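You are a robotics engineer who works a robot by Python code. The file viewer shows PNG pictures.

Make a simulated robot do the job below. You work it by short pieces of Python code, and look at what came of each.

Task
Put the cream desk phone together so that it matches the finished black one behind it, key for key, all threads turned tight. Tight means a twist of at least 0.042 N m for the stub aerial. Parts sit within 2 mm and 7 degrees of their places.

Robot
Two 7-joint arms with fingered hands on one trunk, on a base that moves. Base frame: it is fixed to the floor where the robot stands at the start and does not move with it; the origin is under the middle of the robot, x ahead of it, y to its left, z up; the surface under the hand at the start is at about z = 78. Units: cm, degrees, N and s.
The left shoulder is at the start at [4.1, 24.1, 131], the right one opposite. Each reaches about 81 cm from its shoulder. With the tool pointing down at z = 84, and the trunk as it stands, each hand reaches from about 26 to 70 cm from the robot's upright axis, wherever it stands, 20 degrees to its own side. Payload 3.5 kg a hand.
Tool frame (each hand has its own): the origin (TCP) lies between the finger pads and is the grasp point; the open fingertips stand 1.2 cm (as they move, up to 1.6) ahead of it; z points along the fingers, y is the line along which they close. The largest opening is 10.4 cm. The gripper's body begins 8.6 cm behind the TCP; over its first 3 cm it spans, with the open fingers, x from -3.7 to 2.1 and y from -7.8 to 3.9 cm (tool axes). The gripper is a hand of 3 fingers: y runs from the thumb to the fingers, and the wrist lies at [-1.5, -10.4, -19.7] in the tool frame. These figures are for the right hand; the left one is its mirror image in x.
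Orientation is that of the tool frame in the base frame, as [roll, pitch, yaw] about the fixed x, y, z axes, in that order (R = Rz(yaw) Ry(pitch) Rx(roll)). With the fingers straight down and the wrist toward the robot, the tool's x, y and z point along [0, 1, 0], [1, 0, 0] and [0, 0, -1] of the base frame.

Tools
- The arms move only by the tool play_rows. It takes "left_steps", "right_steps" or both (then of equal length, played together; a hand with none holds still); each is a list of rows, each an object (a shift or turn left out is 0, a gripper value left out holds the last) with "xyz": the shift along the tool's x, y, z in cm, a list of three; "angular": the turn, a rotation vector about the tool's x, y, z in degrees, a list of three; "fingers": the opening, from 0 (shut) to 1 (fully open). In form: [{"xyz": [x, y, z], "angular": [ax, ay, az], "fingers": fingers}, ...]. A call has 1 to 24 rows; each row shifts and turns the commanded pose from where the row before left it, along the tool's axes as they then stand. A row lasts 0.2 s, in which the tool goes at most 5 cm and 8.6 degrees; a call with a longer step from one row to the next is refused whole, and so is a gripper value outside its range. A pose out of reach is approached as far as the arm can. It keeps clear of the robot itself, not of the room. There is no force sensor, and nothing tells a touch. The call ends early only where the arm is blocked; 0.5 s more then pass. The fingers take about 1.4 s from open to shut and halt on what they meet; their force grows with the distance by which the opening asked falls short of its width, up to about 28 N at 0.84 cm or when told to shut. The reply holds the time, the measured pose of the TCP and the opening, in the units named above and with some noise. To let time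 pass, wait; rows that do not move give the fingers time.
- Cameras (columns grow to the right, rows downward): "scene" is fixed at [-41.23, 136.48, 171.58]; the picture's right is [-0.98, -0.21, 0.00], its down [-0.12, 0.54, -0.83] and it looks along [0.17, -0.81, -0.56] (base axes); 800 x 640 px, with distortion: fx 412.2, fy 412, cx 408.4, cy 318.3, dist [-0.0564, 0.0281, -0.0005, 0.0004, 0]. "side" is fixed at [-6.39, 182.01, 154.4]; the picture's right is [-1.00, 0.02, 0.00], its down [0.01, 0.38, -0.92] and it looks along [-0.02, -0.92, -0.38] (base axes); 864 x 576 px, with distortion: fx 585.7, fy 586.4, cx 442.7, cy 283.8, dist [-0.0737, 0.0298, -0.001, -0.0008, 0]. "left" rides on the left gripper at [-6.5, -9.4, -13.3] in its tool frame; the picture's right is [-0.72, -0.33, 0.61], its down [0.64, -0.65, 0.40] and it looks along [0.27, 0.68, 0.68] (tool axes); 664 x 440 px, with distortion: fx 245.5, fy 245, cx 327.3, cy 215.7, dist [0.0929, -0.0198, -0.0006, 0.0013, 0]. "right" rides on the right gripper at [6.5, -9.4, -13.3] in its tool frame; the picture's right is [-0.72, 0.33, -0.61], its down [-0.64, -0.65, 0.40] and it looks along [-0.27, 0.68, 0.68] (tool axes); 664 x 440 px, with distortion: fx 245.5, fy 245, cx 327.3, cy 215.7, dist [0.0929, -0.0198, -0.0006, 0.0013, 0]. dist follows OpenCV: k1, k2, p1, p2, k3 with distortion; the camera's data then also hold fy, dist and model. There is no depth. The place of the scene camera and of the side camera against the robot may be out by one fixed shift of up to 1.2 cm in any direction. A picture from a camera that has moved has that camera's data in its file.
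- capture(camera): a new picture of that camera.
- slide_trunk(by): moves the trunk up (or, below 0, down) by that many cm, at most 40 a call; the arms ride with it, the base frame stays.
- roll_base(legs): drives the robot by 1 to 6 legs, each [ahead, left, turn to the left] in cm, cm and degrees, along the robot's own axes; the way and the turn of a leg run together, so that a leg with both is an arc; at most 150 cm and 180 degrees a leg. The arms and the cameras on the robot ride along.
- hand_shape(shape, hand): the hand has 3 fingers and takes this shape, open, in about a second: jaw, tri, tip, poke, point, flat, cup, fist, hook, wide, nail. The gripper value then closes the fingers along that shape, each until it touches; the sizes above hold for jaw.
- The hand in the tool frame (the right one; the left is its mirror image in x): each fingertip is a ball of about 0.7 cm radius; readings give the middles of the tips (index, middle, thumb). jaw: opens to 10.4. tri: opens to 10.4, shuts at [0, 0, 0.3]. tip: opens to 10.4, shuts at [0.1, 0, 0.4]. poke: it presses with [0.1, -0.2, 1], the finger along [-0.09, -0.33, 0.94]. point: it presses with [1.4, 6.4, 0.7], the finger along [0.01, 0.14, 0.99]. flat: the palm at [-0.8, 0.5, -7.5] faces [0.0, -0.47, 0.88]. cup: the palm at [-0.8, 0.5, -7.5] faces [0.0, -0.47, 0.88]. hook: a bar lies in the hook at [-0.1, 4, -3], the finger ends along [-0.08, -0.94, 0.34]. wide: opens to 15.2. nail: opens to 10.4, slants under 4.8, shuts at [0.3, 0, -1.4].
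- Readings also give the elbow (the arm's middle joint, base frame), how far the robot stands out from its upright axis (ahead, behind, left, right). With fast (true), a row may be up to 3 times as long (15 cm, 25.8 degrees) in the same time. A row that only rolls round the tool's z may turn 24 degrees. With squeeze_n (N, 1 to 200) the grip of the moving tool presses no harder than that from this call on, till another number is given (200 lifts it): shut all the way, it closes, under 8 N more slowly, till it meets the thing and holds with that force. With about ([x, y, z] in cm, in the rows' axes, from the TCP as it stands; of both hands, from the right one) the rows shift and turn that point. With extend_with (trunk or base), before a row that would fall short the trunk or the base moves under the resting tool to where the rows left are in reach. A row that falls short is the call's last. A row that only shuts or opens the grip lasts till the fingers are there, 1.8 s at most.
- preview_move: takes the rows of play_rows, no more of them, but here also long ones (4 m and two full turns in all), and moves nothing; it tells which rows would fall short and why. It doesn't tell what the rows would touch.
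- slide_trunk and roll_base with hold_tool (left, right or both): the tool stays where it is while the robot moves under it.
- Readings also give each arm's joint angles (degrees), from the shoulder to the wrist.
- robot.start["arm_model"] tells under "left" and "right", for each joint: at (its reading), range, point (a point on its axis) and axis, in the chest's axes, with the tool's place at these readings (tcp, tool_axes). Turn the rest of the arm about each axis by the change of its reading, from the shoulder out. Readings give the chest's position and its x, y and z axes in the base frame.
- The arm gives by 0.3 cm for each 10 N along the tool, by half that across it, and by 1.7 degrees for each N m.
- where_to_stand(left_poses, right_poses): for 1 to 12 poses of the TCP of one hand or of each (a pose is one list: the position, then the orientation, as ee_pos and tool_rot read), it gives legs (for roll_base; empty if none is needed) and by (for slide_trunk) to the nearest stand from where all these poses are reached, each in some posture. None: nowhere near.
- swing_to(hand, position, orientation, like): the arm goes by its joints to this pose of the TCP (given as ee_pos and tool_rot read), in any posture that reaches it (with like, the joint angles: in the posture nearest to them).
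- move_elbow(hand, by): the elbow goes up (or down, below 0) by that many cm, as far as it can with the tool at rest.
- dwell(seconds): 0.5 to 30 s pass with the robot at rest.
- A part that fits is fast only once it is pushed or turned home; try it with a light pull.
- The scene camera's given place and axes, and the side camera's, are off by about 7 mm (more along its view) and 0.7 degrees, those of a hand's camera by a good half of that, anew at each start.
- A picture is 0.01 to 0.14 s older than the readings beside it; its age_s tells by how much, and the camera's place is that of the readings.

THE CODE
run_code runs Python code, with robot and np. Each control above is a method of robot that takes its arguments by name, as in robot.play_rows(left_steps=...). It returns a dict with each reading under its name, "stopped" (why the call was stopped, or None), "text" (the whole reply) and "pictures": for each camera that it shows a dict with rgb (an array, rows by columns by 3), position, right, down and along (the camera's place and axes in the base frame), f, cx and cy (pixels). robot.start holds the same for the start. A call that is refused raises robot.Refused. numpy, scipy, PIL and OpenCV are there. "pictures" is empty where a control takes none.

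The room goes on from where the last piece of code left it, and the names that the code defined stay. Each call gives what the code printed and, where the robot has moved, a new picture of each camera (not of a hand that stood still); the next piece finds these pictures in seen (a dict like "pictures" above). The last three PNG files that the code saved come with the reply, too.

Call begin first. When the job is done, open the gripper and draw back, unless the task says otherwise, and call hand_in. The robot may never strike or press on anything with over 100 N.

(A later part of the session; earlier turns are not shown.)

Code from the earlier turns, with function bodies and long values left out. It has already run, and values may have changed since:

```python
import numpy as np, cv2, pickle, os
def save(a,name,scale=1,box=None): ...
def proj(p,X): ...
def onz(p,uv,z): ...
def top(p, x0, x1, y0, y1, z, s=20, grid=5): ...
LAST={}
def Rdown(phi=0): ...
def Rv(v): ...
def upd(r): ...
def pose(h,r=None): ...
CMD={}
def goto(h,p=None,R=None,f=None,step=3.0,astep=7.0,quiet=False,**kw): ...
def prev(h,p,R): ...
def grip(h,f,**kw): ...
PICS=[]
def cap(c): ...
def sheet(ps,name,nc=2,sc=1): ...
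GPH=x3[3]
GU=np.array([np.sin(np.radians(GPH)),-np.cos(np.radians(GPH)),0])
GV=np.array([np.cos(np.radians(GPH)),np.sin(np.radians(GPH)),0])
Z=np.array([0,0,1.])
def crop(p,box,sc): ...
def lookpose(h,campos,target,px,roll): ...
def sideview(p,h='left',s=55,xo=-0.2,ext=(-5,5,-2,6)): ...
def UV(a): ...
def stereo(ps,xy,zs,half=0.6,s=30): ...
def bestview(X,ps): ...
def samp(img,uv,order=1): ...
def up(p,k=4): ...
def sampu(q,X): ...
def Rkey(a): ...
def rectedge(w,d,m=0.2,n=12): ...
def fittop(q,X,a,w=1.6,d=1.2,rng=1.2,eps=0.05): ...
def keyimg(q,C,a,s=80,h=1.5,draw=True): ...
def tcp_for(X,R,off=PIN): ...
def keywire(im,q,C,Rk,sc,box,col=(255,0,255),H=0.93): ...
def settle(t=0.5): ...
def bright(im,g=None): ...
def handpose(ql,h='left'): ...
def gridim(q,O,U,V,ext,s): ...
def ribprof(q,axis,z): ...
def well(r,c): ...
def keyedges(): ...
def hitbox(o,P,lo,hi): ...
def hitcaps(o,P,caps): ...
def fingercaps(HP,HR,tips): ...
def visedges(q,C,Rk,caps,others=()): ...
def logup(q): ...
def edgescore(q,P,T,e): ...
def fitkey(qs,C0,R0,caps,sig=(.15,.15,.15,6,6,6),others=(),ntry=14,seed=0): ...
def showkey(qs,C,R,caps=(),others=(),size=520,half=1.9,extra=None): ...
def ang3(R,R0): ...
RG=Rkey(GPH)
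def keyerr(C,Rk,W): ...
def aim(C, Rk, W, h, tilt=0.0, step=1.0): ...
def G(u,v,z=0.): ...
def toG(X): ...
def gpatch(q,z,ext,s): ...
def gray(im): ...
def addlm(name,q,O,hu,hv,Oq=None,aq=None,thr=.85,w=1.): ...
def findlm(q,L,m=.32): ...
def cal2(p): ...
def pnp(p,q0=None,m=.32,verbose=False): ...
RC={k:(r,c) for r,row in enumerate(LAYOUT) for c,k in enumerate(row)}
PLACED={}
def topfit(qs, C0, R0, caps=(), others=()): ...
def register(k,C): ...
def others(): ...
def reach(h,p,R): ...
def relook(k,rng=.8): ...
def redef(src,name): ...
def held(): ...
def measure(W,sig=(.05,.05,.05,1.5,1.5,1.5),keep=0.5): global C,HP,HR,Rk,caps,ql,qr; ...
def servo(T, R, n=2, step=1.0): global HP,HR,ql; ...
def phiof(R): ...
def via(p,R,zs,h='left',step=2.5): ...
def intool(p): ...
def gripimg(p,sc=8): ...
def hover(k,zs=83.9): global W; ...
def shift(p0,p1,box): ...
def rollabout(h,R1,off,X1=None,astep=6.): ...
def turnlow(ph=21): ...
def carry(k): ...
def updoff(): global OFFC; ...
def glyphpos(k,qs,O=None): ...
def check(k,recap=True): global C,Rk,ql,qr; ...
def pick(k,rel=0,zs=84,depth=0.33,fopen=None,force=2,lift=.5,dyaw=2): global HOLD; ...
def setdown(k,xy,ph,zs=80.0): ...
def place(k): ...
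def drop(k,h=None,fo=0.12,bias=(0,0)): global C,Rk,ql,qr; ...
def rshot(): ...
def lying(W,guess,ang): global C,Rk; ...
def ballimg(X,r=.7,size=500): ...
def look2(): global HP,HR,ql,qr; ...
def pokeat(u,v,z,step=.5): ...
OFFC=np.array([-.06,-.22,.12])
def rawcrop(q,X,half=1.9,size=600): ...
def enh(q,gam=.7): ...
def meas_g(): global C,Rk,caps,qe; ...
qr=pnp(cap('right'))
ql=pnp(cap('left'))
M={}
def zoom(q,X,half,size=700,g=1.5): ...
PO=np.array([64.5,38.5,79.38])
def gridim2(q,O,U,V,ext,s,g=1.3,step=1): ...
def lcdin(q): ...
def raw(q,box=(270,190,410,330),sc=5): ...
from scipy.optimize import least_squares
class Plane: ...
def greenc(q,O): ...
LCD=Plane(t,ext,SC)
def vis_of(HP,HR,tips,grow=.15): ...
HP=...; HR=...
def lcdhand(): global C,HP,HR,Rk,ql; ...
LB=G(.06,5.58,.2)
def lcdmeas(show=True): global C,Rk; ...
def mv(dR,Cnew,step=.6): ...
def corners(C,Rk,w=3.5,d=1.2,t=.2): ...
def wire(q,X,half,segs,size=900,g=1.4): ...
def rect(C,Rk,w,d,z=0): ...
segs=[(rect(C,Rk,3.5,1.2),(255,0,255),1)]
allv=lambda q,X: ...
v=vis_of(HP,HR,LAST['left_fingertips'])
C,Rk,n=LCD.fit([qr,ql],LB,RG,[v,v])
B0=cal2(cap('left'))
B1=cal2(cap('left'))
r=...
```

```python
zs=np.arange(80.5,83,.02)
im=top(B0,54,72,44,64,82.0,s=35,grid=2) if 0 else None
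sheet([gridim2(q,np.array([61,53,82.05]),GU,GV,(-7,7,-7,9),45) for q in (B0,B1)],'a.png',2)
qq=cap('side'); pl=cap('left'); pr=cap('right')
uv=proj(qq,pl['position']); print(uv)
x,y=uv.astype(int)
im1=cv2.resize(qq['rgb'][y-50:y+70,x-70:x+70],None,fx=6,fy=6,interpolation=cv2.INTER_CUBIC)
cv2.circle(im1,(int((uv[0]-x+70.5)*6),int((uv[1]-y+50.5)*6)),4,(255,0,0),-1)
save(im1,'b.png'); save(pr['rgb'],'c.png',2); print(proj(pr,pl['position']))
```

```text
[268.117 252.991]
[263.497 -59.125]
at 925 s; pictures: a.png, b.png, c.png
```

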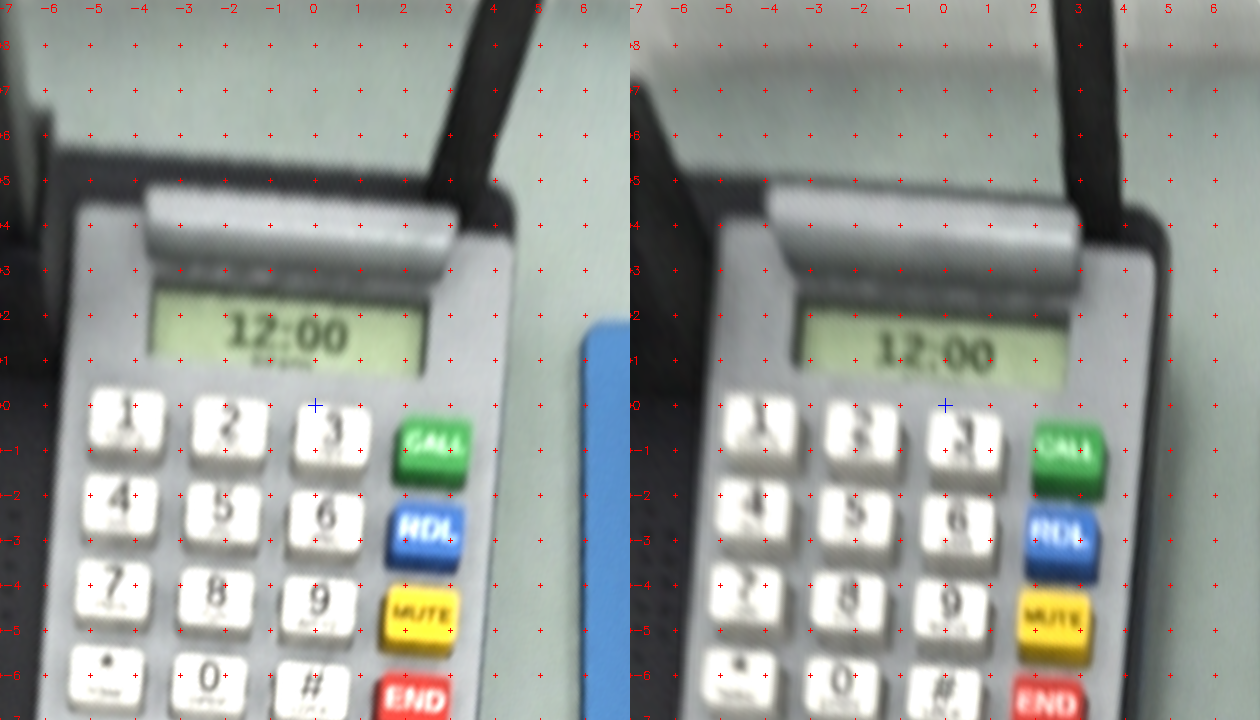

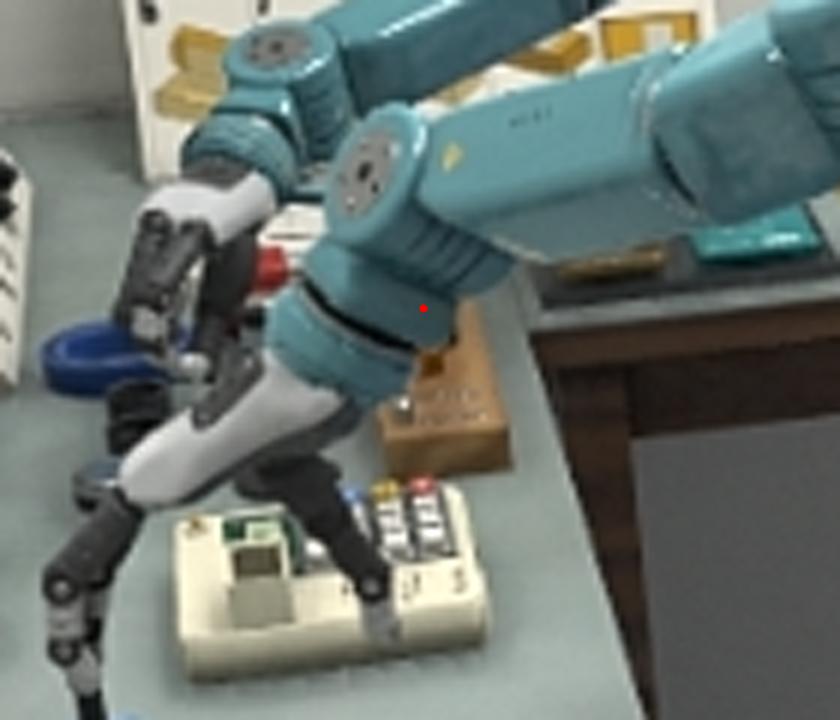

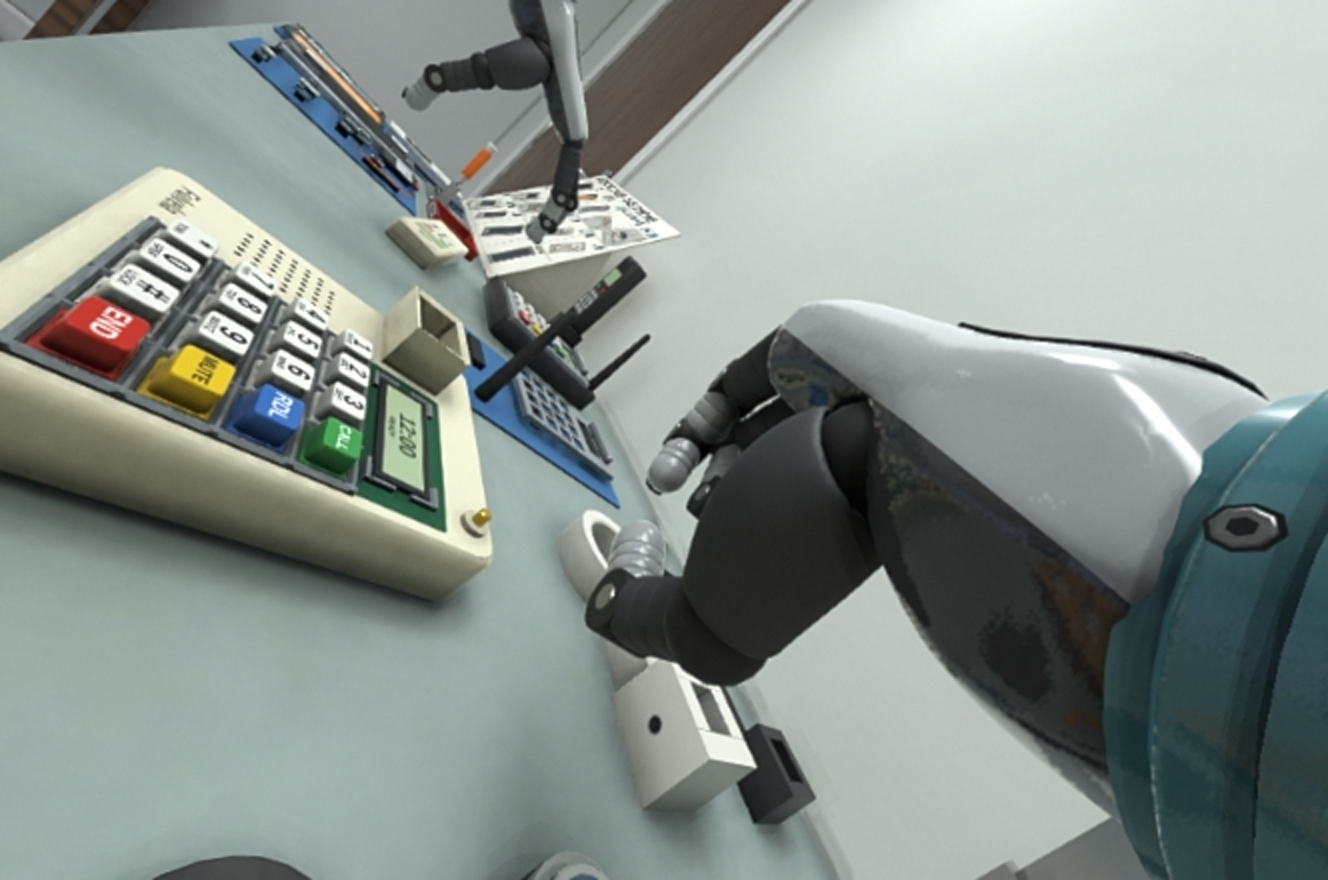

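```python
def seg(a,b,st=.2,m=.25):
    a=np.array(a,float);b=np.array(b,float);L=np.linalg.norm(b-a);t=(b-a)/L
    n=max(2,int((L-2*m)/st)+1); return [(a+t*s,t) for s in np.linspace(m,L-m,n)]
def rectsegs(u0,u1,v0,v1,z=0,sides='nrfl',hole=False,**k):
    c={'n':((u0,v0,z),(u1,v0,z)),'r':((u1,v0,z),(u1,v1,z)),'f':((u1,v1,z),(u0,v1,z)),'l':((u0,v1,z),(u0,v0,z))}
    return [(p,t,np.cross(t,[0,0,1.])*(-1 if hole else 1),s) for s in sides for p,t in seg(*c[s],**k)]
PD=dict(hw=.86,hd=.67,w=5.,v0=-4.42,v1=8.03,ww=3.19,w0=4.76,w1=6.58)
def platemodel(D=PD):
    E=[]
    for i in range(4):
        for j in range(4):
            u,v=(i-1.5)*2.3,(j-1.5)*1.9; E+=[e[:3]+('h'+e[3],) for e in rectsegs(u-D['hw'],u+D['hw'],v-D['hd'],v+D['hd'],hole=True,st=.28,m=.28)]
    E+=[e[:3]+('o'+e[3],) for e in rectsegs(-D['w'],D['w'],D['v0'],D['v1'],sides='nrl',m=.4)]
    E+=[e[:3]+('w'+e[3],) for e in rectsegs(-D['ww'],D['ww'],D['w0'],D['w1'],sides='nrl',hole=True)]
    return tuple(np.array([e[i] for e in E]) for i in range(4))
def logim(q):
    if '_lc' not in q or q['_lc'][0] is not q['rgb']: q['_lc']=(q['rgb'],np.log(q['rgb'].astype(np.float32)+15))
    return q['_lc'][1]
def edgefind(q,X,N,rng,sign=0,h=None):
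    # strongest edge along the in-plane normal N; returns offset (cm) and strength
    d=np.linspace(-rng,rng,41); px=np.linalg.norm(X-q['position'],axis=1)/q['f']*.6
    def S(off):
        uv=proj(q,X[:,None]+off[...,None]*N[:,None]).astype(np.float32); return cv2.remap(logim(q),uv[...,0],uv[...,1],cv2.INTER_CUBIC)
    g=S(d[None]-px[:,None])-S(d[None]+px[:,None])
    s=np.linalg.norm(g,axis=2) if sign==0 else np.clip(sign*g.mean(2),0,None)*1.7
    sw=s*np.exp(-.5*(d/rng/.9)**2); i=sw.argmax(1); ok=(i>0)&(i<40); k=np.arange(len(i))
    w=np.clip(s-.6*s[k,i][:,None],0,None)*(np.abs(d[None]-d[i][:,None])<2.2*px[:,None]); 
    return (w*d).sum(1)/(w.sum(1)+1e-9),s[k,i]*ok
def edgefit(qs,C,R,model,vis=None,rngs=(.3,.2,.12,.1),sign=0,sig=(.3,.3,.3,5,5,5),use=None,thr=.12):
    P,T,N,tag=model; C0,R0=C.copy(),R.copy(); x=np.zeros(6); sig=np.array(sig,float)
    def Pz(x): return C0+R0@x[:3],R0@Rv(x[3:])
    for rng in rngs:
        C,R=Pz(x); X=C+P@R.T; obs=[]
        for j,q in enumerate(qs):
            o,s=edgefind(q,X,N@R.T,rng,sign); m=s>thr
            uv=proj(q,X); hh,ww=q['rgb'].shape[:2]; m&=(uv[:,0]>3)&(uv[:,0]<ww-4)&(uv[:,1]>3)&(uv[:,1]<hh-4)
            if vis is not None: m&=vis[j](q,X)
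            if use is not None: m&=np.isin(tag,use[j] if isinstance(use[0],(list,tuple)) else use)
            Y=X+o[:,None]*(N@R.T); n=np.cross(Y-q['position'],T@R.T); n/=np.linalg.norm(n,axis=1)[:,None]
            obs.append((q['position'],n,m,np.sqrt(np.clip(s,0,.6)/.6),o))
        def f(x):
            C,R=Pz(x); X=C+P@R.T
            return np.concatenate([(((X-c)*n).sum(1)*w)[m]/.02 for c,n,m,w,o in obs]+[x/sig])
        r=least_squares(f,x,loss='cauchy',f_scale=1.); x=r.x
    C,R=Pz(x); global EOBS; EOBS=obs
    return C,R,[int(o[2].sum()) for o in obs],round(float(np.median(np.abs(r.fun))*.02),3)
PM=platemodel()
def vleft(q,X): return proj(q,X)[:,0]>325
PC=PO+.2*GU-2.33*GV
for qs in ([M[2]],[M[3]],[M[1]],[M[1],M[2],M[3]]):
    C,Rk,n,e=edgefit(qs,PC,RG,PM,sign=1); print((C-PC)@RG,ang3(Rk,RG),n,e)
    if len(qs)==1: print({t:round(float(np.median(EOBS[0][4][(PM[3]==t)&EOBS[0][2]])),3) for t in np.unique(PM[3]) if ((PM[3]==t)&EOBS[0][2]).any()})
PC1,PR1=C,Rk
```

```text
[-0.039 -0.071  0.045] [0.395 0.11  0.022] [464] 0.013
{np.str_('hf'): 0.046, np.str_('hl'): 0.02, np.str_('hn'): 0.009, np.str_('hr'): 0.028, np.str_('ol'): 0.001, np.str_('on'): -0.006, np.str_('or'): -0.0, np.str_('wl'): 0.052, np.str_('wn'): 0.009, np.str_('wr'): 0.051}
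[0.015 0.02  0.001] [ 0.125  0.665 -0.058] [464] 0.015
{np.str_('hf'): 0.061, np.str_('hl'): 0.019, np.str_('hn'): 0.014, np.str_('hr'): 0.042, np.str_('ol'): 0.003, np.str_('on'): 0.003, np.str_('or'): 0.004, np.str_('wl'): 0.036, np.str_('wn'): 0.003, np.str_('wr'): 0.049}
[ 0.008 -0.014  0.041] [0.557 0.004 0.024] [464] 0.014
{np.str_('hf'): 0.057, np.str_('hl'): 0.029, np.str_('hn'): 0.002, np.str_('hr'): 0.039, np.str_('ol'): 0.004, np.str_('on'): -0.01, np.str_('or'): 0.001, np.str_('wl'): 0.052, np.str_('wn'): 0.01, np.str_('wr'): 0.047}
[-0.007 -0.058  0.053] [ 0.183 -0.095 -0.029] [464, 464, 464] 0.03
at 925 s; pictures: none, as the robot has not moved
```

```python
def edgefind(q,X,N,rng,sign=0,h=None):
    d=np.linspace(-rng,rng,41); px=np.linalg.norm(X-q['position'],axis=1)/q['f']*.6
    if '_f' not in q or q['_f'][0] is not q['rgb']: q['_f']=(q['rgb'],q['rgb'].astype(np.float32))
    def S(off):
        uv=proj(q,X[:,None]+off[...,None]*N[:,None]).astype(np.float32); return cv2.remap(q['_f'][1],uv[...,0],uv[...,1],cv2.INTER_CUBIC)
    a,b=S(d[None]-px[:,None]),S(d[None]+px[:,None]); g=(a-b)/((a+b).mean((1,2))[:,None,None]/2+15)
    s=np.linalg.norm(g,axis=2) if sign==0 else np.clip(sign*g.mean(2),0,None)*1.7
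    sw=s*np.exp(-.5*(d/rng/.9)**2); i=sw.argmax(1); ok=(i>0)&(i<40); k=np.arange(len(i))
    w=np.clip(s-.6*s[k,i][:,None],0,None)*(np.abs(d[None]-d[i][:,None])<2.2*px[:,None]); 
    return (w*d).sum(1)/(w.sum(1)+1e-9),s[k,i]*ok
for qs in ([M[2]],[M[3]]):
    C,Rk,n,e=edgefit(qs,PC,RG,PM,sign=1); print((C-PC)@RG,ang3(Rk,RG),n,e)
    print({str(t):round(float(np.median(EOBS[0][4][(PM[3]==t)&EOBS[0][2]])),3) for t in np.unique(PM[3]) if ((PM[3]==t)&EOBS[0][2]).any()})
# black phone
Ob=np.array([61,53,82.05]); RB=Rv([0,0,-4.5])@RG; Cb=Ob-.9*GU-3.6*GV
zk=[stereo([B0,B1],(Cb+RB@[a,b,0])[:2],np.arange(81,83,.02),half=.45) for a in(-1.15,1.15) for b in (-2.85,-.95,.95,2.85)]; print(np.round(zk,2).T)
C,Rk,n,e=edgefit([B0,B1],Cb-[0,0,.5],RB,PM,sign=1,use=['ol','or','on','wn','wl','wr'],rngs=(.5,.3,.2,.12,.1)); print(C,ang3(Rk,RG),n,e)
def platewire(C,Rk,col=(255,0,255)):
    s=[(rect(C+Rk@[(i-1.5)*2.3,(j-1.5)*1.9,0],Rk,PD['hw'],PD['hd']),col,1) for i in range(4) for j in range(4)]
    return s+[(rect(C+Rk@[0,(PD['v0']+PD['v1'])/2,0],Rk,5,(PD['v1']-PD['v0'])/2),col,1),(rect(C+Rk@[0,5.67,0],Rk,3.19,.91),col,1)]
sheet([wire(q,C+1.5*GV,8,platewire(C,Rk),800) for q in (B0,B1)],'a.png',2)
# wall
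print([((onz(M[3],np.array(uv,float),77.95)-PC)@RG).round(1) for uv in [(400,100),(500,50),(600,8)]])
Rg=Rv(-6*GV)@Rdown(GPH); print(Rg[:,0],Rg[:,2]@GU)
for RR in (Rdown(GPH),Rv(6*GV)@Rdown(GPH)): print(prev('left',PC+1.8*GV+[0,0,-.3],RR))
```

```text
[-0.046 -0.076  0.017] [ 0.202 -0.068  0.011] [464] 0.008
{'hf': 0.008, 'hl': -0.003, 'hn': 0.001, 'hr': 0.0, 'ol': -0.004, 'on': -0.038, 'or': -0.004, 'wl': 0.018, 'wn': 0.001, 'wr': 0.015}
[-0.003 -0.001 -0.002] [ 0.017  0.241 -0.072] [464] 0.01
{'hf': 0.024, 'hl': 0.0, 'hn': 0.006, 'hr': 0.002, 'ol': -0.001, 'on': -0.036, 'or': 0.001, 'wl': 0.006, 'wn': -0.002, 'wr': 0.01}
[[81.92 81.94 81.92 81.88 81.94 81.94 81.96 81.98]
 [ 0.93  0.93  0.92  0.91  0.92  0.93  0.92  0.94]]
[57.551 52.867 81.445] [ 0.173  0.897 -4.62 ] [185, 184] 0.011
[array([-5.1, 18.3, -1.4]), array([ 4. , 19.1, -1.4]), array([ 9.8, 18.8, -1.4])]
[-0.308  0.946 -0.105] 0.10452846326765344
left hand would fall short: row 8 (row 8: the arm is stretched; short by 2.4 cm and 0.0 degrees; the last pose is in reach with the trunk moved by -10.0 cm; with extend_with the robot looks for a place from which the rows are in reach)
left fingertips at the last pose, as now bent (base frame): [[70.3, 39.2, 79.2], [69.9, 40.8, 79.1], [58.3, 36.0, 79.3]]
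left hand would fall short: row 8 (row 8: the arm is stretched; short by 2.6 cm and 1.0 degrees; the last pose is in reach with the trunk moved by -15.0 cm; with extend_with the robot looks for a place from which the rows are in reach)
left fingertips at the last pose, as now bent (base frame): [[70.3, 39.2, 79.1], [69.9, 40.8, 79.2], [58.3, 36.0, 79.3]]
at 925 s; pictures: scene, side, a.png
```

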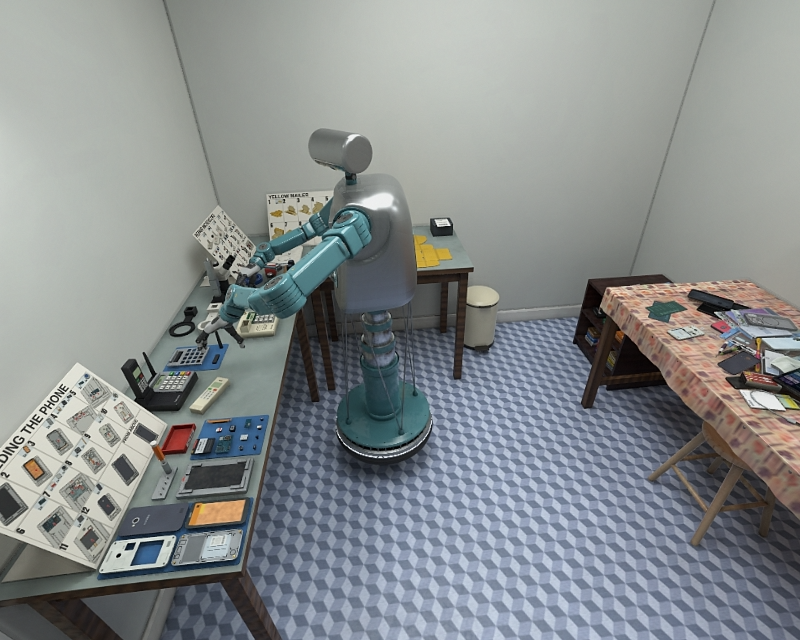

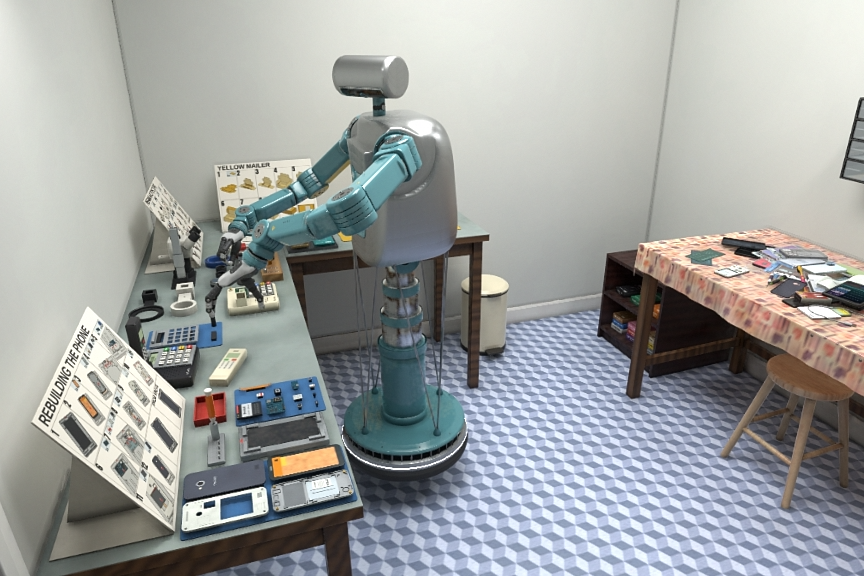

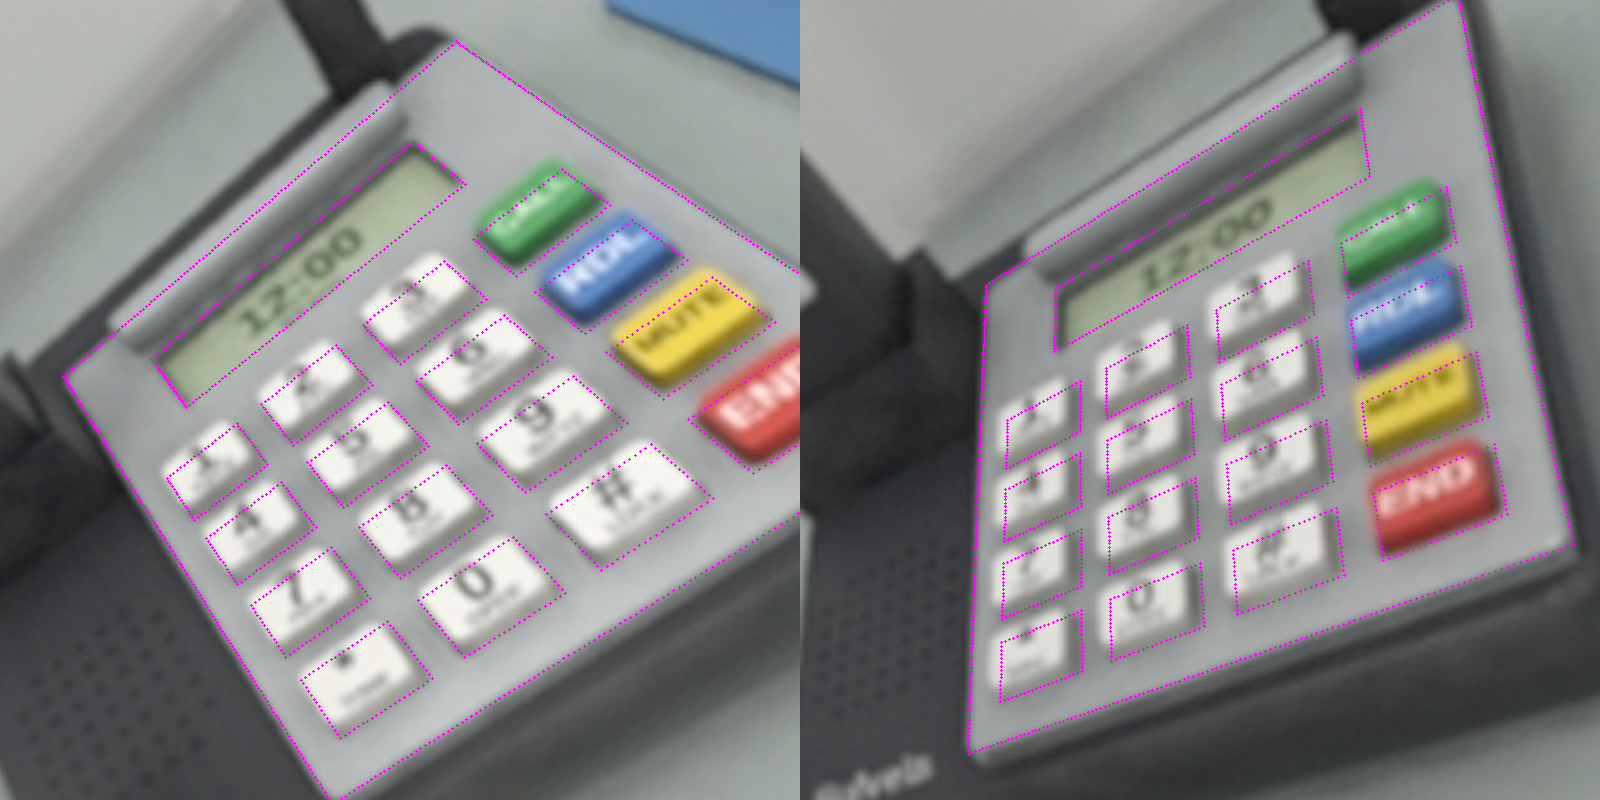

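```python
PD['v0']=-4.39; PM=platemodel(PD)
print(LAST['text'][:1500])
goto('left',[50,42,90],Rdown(GPH),quiet=True)
r=robot.slide_trunk(by=-10,hold_tool='both'); upd(r); print(r['text'][:1500])
for h in ('left','right'): print(h,pose(h)[0]-CMD[h][0],ang3(pose(h)[1],CMD[h][1]))
for RR in (Rdown(GPH),Rv(6*GV)@Rdown(GPH)): print(prev('left',PC+1.8*GV+[0,0,-.3],RR))
```

```text
t: 925.1
left_ee_pos: [44.21, 41.83, 89.07]
left_tool_rot: [179.9, -0.6, 107.5]
left_finger_gap: 11.77
left_shape: wide
left_fingertips: [[-0.66, 6.23, -0.02], [1.11, 6.3, 0.11], [-0.05, -6.23, -0.09]]
left_joint angles: [75.0, 56.2, -96.5, 104.7, 35.2, -52.9, 70.7]
left_elbow: [10.76, 52.49, 118.75]
right_ee_pos: [59.03, 5.43, 87.46]
right_tool_rot: [145.4, 6.1, 171.5]
right_finger_gap: 1.68
right_shape: nail
right_fingertips: [[0.35, 1.55, -1.47], [-0.91, -0.39, -4.71], [0.19, -1.63, -1.52]]
right_joint angles: [41.8, 35.5, -53.7, 71.2, 128.4, -34.8, -93.7]
right_elbow: [35.7, -30.96, 105.97]
trunk travel left (down, up): [-35.4, 40.1]
robot x, y, heading: [2.85, 0.49, 17.4]
stands out: [59.6, 24.0, 54.3, 47.3]
chest position: [5.98, 1.32, 125.93]
chest axes: [[0.9517, 0.2938, -0.089], [-0.295, 0.9555, 0.0], [0.0851, 0.0263, 0.996]]
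t: 928.5
left_ee_pos: [50.17, 41.71, 90.19]
left_tool_rot: [179.8, -0.5, 107.5]
left_finger_gap: 11.77
left_shape: wide
left_fingertips: [[-0.66, 6.23, -0.02], [1.11, 6.3, 0.11], [-0.05, -6.23, -0.09]]
left_joint angles: [92.2, 54.6, -91.1, 106.6, 51.1, -64.1, 61.7]
left_elbow: [15.32, 53.26, 112.89]
right_ee_pos: [58.92, 5.43, 87.44]
right_tool_rot: [145.1, 6.6, 171.3]
right_finger_gap: 1.68
right_shape: nail
right_fingertips: [[0.35, 1.55, -1.47], [-0.91, -0.39, -4.71], [0.19, -1.63, -1.52]]
right_joint angles: [55.1, 50.3, -62.0, 96.0, 120.1, -24.8, -69.1]
right_elbow: [39.52, -36.15, 101.79]
trunk travel left (down, up): [-25.4, 50.1]
robot x, y, heading: [2.85, 0.49, 17.4]
stands out: [65.2, 24.0, 53.5, 53.1]
chest position: [8.62, 1.93, 115.96]
chest axes: [[0.9421, 0.2908, -0.1671], [-0.295, 0.9555, 0.0], [0.1597, 0.0493, 0.9859]]
left [ 0.17 -0.29  0.19] [-0.202  0.499  0.52 ]
right [ 0.099 -0.255 -0.078] [-0.007 -0.507  0.045]
every row is in reach
left fingertips at the last pose, as now bent (base frame): [[70.2, 39.2, 79.2], [69.8, 40.8, 79.1], [58.2, 36.0, 79.3]]
every row is in reach
left fingertips at the last pose, as now bent (base frame): [[70.2, 39.2, 79.2], [69.8, 40.8, 79.2], [58.2, 36.0, 79.3]]
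at 928 s; pictures: scene, left, side
```

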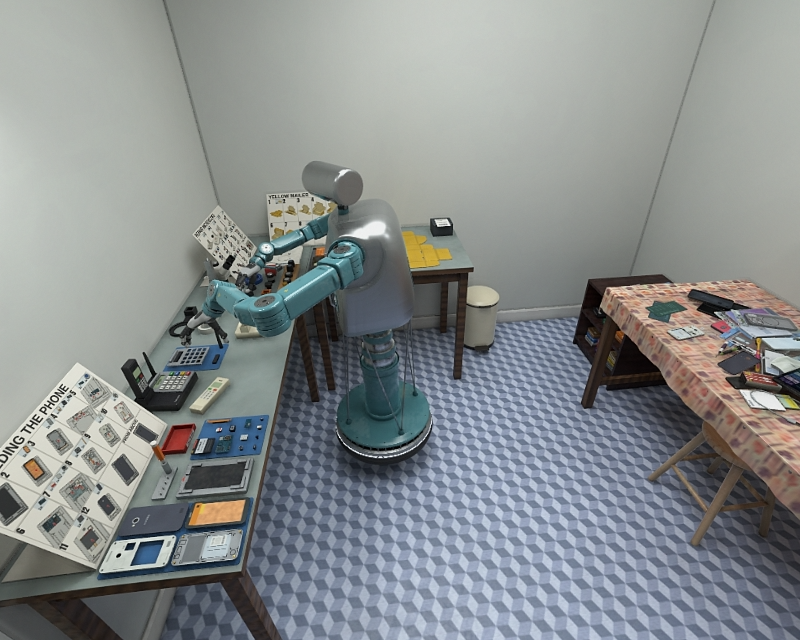

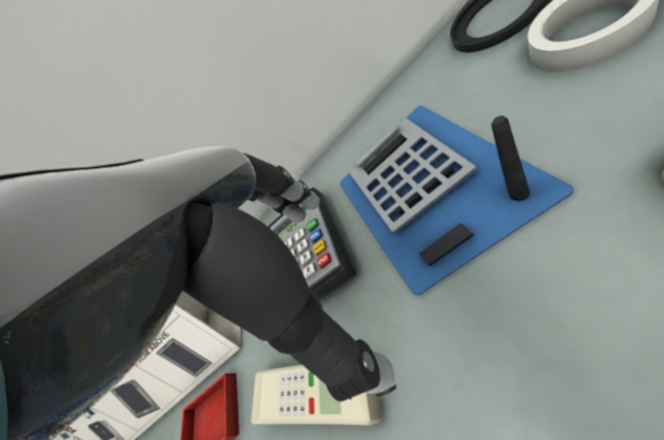

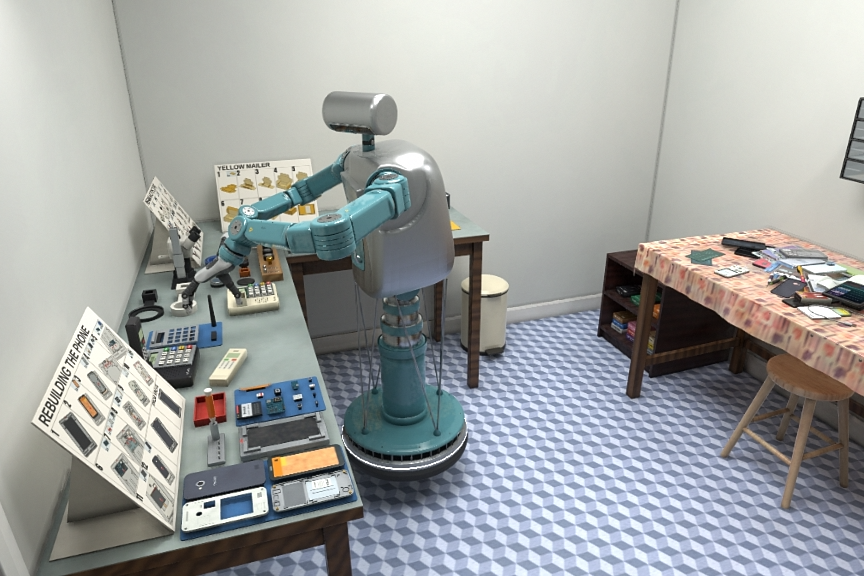

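```python
RP=Rv(5*GV)@Rdown(GPH)
TP=np.array([.1,0,-.42])   # middle of the plate's top face in the tool frame
PMID=np.array([0,(PD['v0']+PD['v1'])/2,0])
print(prev('left',G(.055,1.75,3),RP)); print(prev('left',G(.055,1.75,.1),RP))
grip('left',.92)
T=tcp_for(PC+RG@PMID,RP,TP)-OFFC
goto('left',[58,41,89],RP,quiet=True)
goto('left',T+[0,0,5],RP,step=2); settle()
def vleftw(q,X):
    uv=proj(q,X); return (uv[:,0]>315)&(uv[:,1]<330)
def platehand(C0,R0,sign=1,rngs=(.4,.25,.15,.1)):
    global ql,HP,HR,C,Rk
    ql=cal2(cap('left')); HP,HR=handpose(ql)
    C,Rk,n,e=edgefit([ql],C0,R0,PM,vis=[vleftw],sign=sign,rngs=rngs)
    print('mid in hand',HR.T@(C+Rk@PMID-HP),'ang',ang3(Rk,RG),'rel',ang3(HR.T@Rk,RP.T@RG),n,e,'C-PC',(C-PC)@RG,'hand-cmd',HP-CMD['left'][0])
platehand(PC,RG); print(LAST['left_fingertips'])
save(wire(ql,C+1.5*GV,9,platewire(C,Rk),800),'a.png')
```

```text
every row is in reach
left fingertips at the last pose, as now bent (base frame): [[54.8, 12.2, 84.0], [54.4, 13.9, 84.1], [42.8, 9.1, 84.2]]
every row is in reach
left fingertips at the last pose, as now bent (base frame): [[54.8, 12.3, 81.1], [54.4, 13.9, 81.1], [42.8, 9.1, 81.2]]
left at [64.21 38.05 83.97] err [ 0.05 -0.26  0.14] [ 0.4  0.2 -0.3] gap 13.92 t 932.1
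mid in hand [-0.447 -0.067  4.37 ] ang [ 0.045 -0.36  -0.807] rel [ 0.096 -0.621 -0.471] [330] 0.008 C-PC [ 0.109 -0.016  0.183] hand-cmd [ 0.    -0.229  0.124]
[[-0.58, 7.68, -0.98], [1.13, 7.69, -0.79], [-0.01, -7.85, -0.9]]
at 933 s; pictures: scene, left, side, a.png
```

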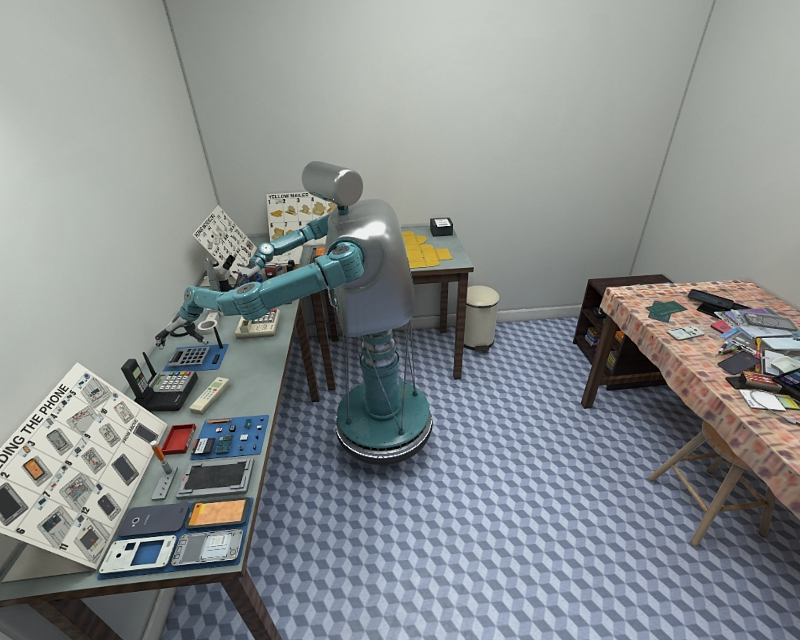

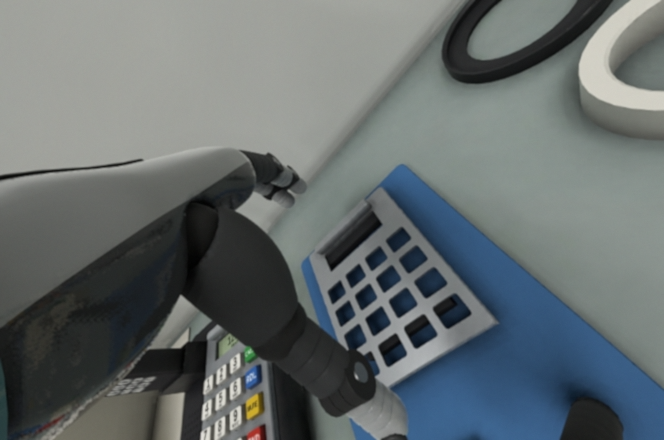

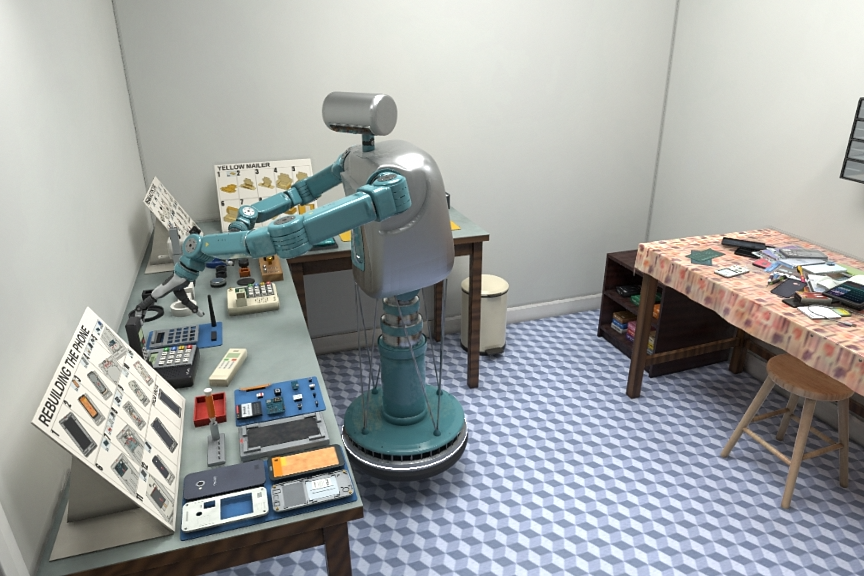

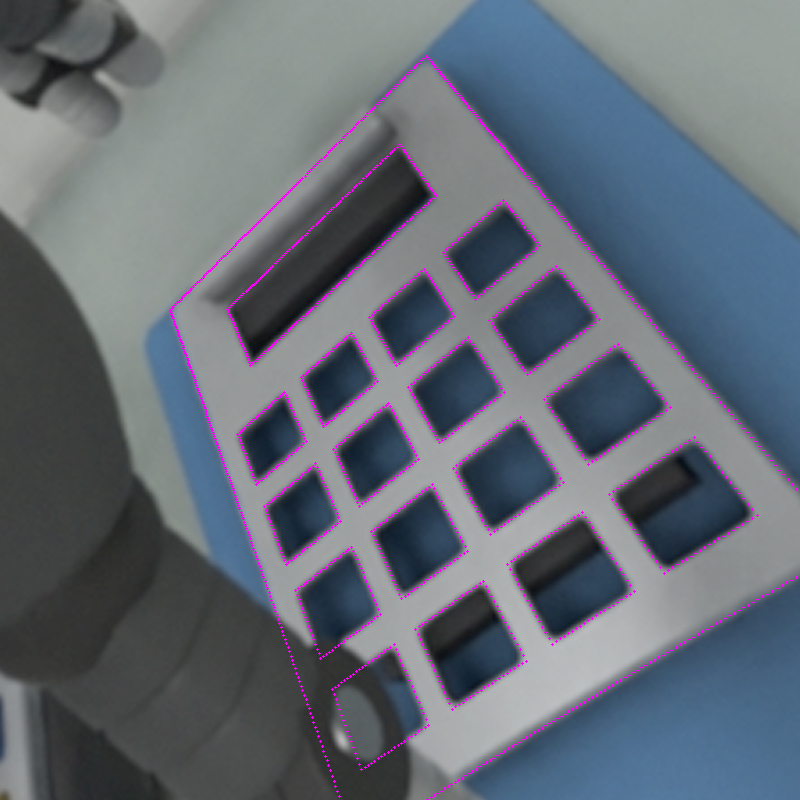

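```python
def toplate(h,turn=True):
    P0,R0=CMD['left']; dR=Rv(Z*(ang3(HR.T@Rk,RP.T@RG)[2])) if turn else np.eye(3)
    want=C+Rk@PMID+[0,0,h]-dR@HR@TP
    goto('left',P0+(want-HP),dR@R0,step=1,quiet=True); settle()
toplate(2.2); platehand(C,Rk); p_a=PICS['left']['rgb'] if 'left' in PICS else ql['rgb']; p_a=ql['rgb']
toplate(.9,False); platehand(C,Rk)
print([((HP+HR@t-C)@Rk).round(2) for t in np.array(LAST['left_fingertips'])])
save(wire(ql,C+1.5*GV,10,platewire(C,Rk),800),'a.png')
```

```text
mid in hand [-0.088  0.005  1.751] ang [-0.254 -0.103 -0.658] rel [-0.235 -0.337  0.141] [285] 0.006 C-PC [ 0.094 -0.053  0.205] hand-cmd [-0.042 -0.233  0.116]
mid in hand [-0.007 -0.094  0.496] ang [-0.374  0.017 -0.503] rel [-0.356 -0.24   0.282] [259] 0.009 C-PC [ 0.122 -0.118  0.218] hand-cmd [-0.013 -0.225  0.147]
[array([0.74, 9.58, 1.47]), array([-0.98,  9.6 ,  1.43]), array([ 0.09, -5.94,  1.34])]
at 936 s; pictures: scene, left, side, a.png
```

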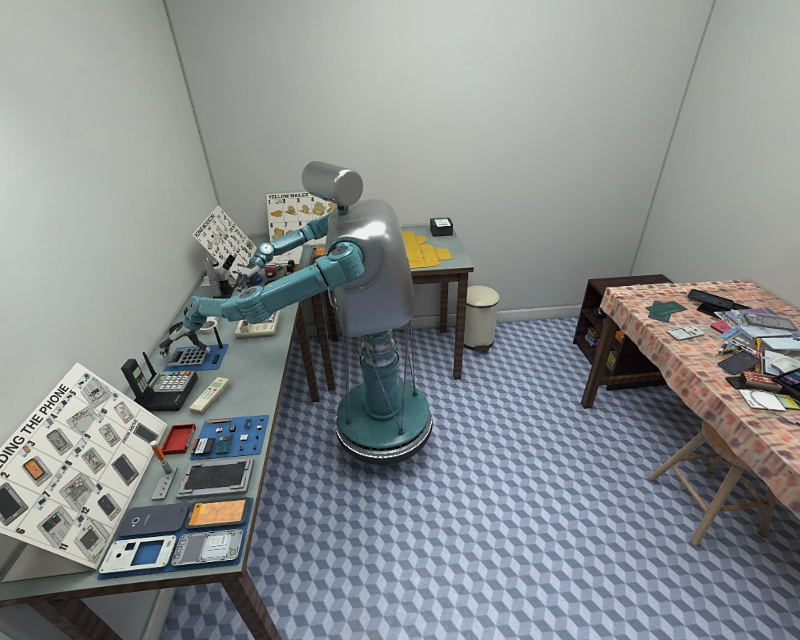

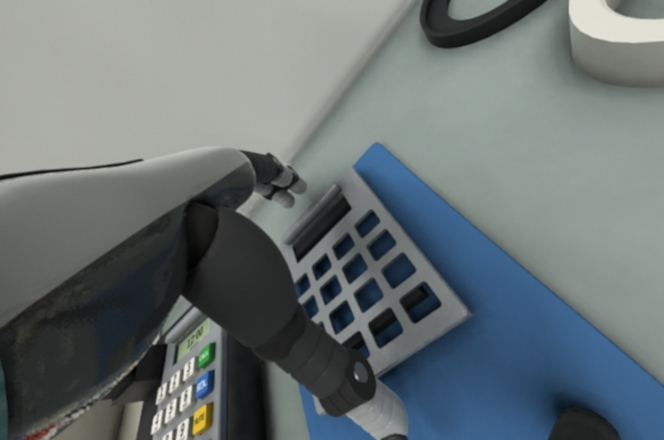

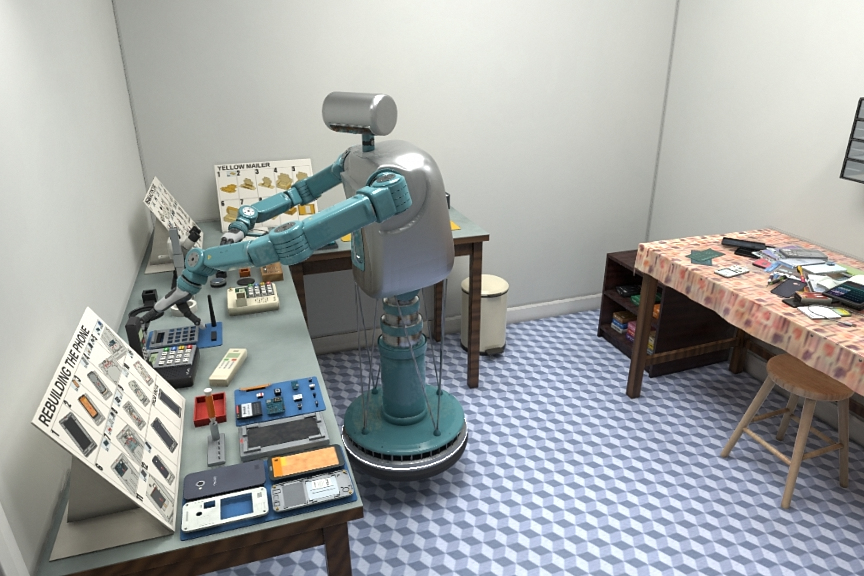

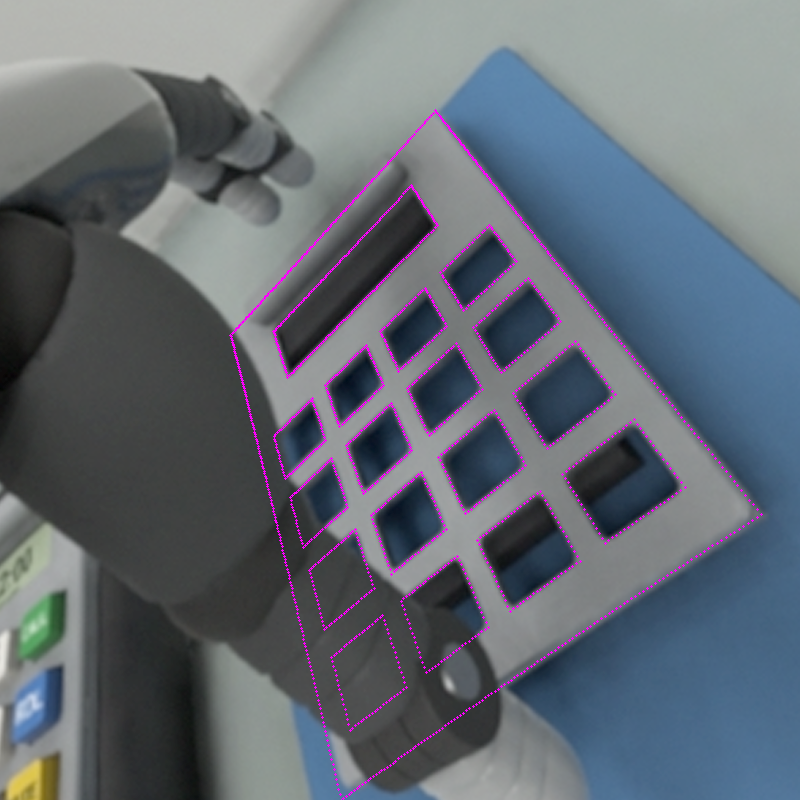

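```python
toplate(-.08,False); platehand(C,Rk)
r=grip('left',0.,squeeze_n=8); r=settle(); print(r['left_finger_gap'],r['left_fingertips'])
platehand(C,Rk); print([((HP+HR@t-C)@Rk).round(2) for t in np.array(LAST['left_fingertips'])])
goto('left',CMD['left'][0]+[0,0,.4],step=.2,quiet=True); settle()
platehand(C+[0,0,.4],Rk); print(LAST['left_finger_gap'],[((HP+HR@t-C)@Rk).round(2) for t in np.array(LAST['left_fingertips'])])
save(wire(ql,C+1.5*GV,10,platewire(C,Rk),800),'a.png')
```

```text
mid in hand [ 0.164  0.004 -0.491] ang [-0.489  0.368 -0.34 ] rel [-0.442  0.167  0.531] [234] 0.008 C-PC [ 0.124 -0.12   0.184] hand-cmd [-0.003 -0.28   0.112]
12.02 [[-0.57, 6.51, -0.12], [1.13, 6.48, 0.05], [-0.04, -6.97, -0.43]]
mid in hand [ 0.192 -0.303 -0.394] ang [-0.49   0.482 -0.502] rel [-0.586  0.271  0.309] [227] 0.009 C-PC [ 0.05  -0.398  0.164] hand-cmd [ 0.017 -0.244  0.187]
[array([ 0.77,  8.63, -0.27]), array([-0.93,  8.61, -0.3 ]), array([ 0.2 , -4.85, -0.05])]
mid in hand [ 0.184 -0.29  -0.303] ang [-0.055  2.171 -0.79 ] rel [-0.038  1.934  0.024] [226] 0.007 C-PC [-0.003 -0.421  0.402] hand-cmd [-0.033 -0.213  0.129]
11.91 [array([ 0.75,  8.62, -0.22]), array([-0.99,  8.6 , -0.2 ]), array([ 0.15, -4.8 , -0.02])]
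at 940 s; pictures: scene, left, side, a.png
```

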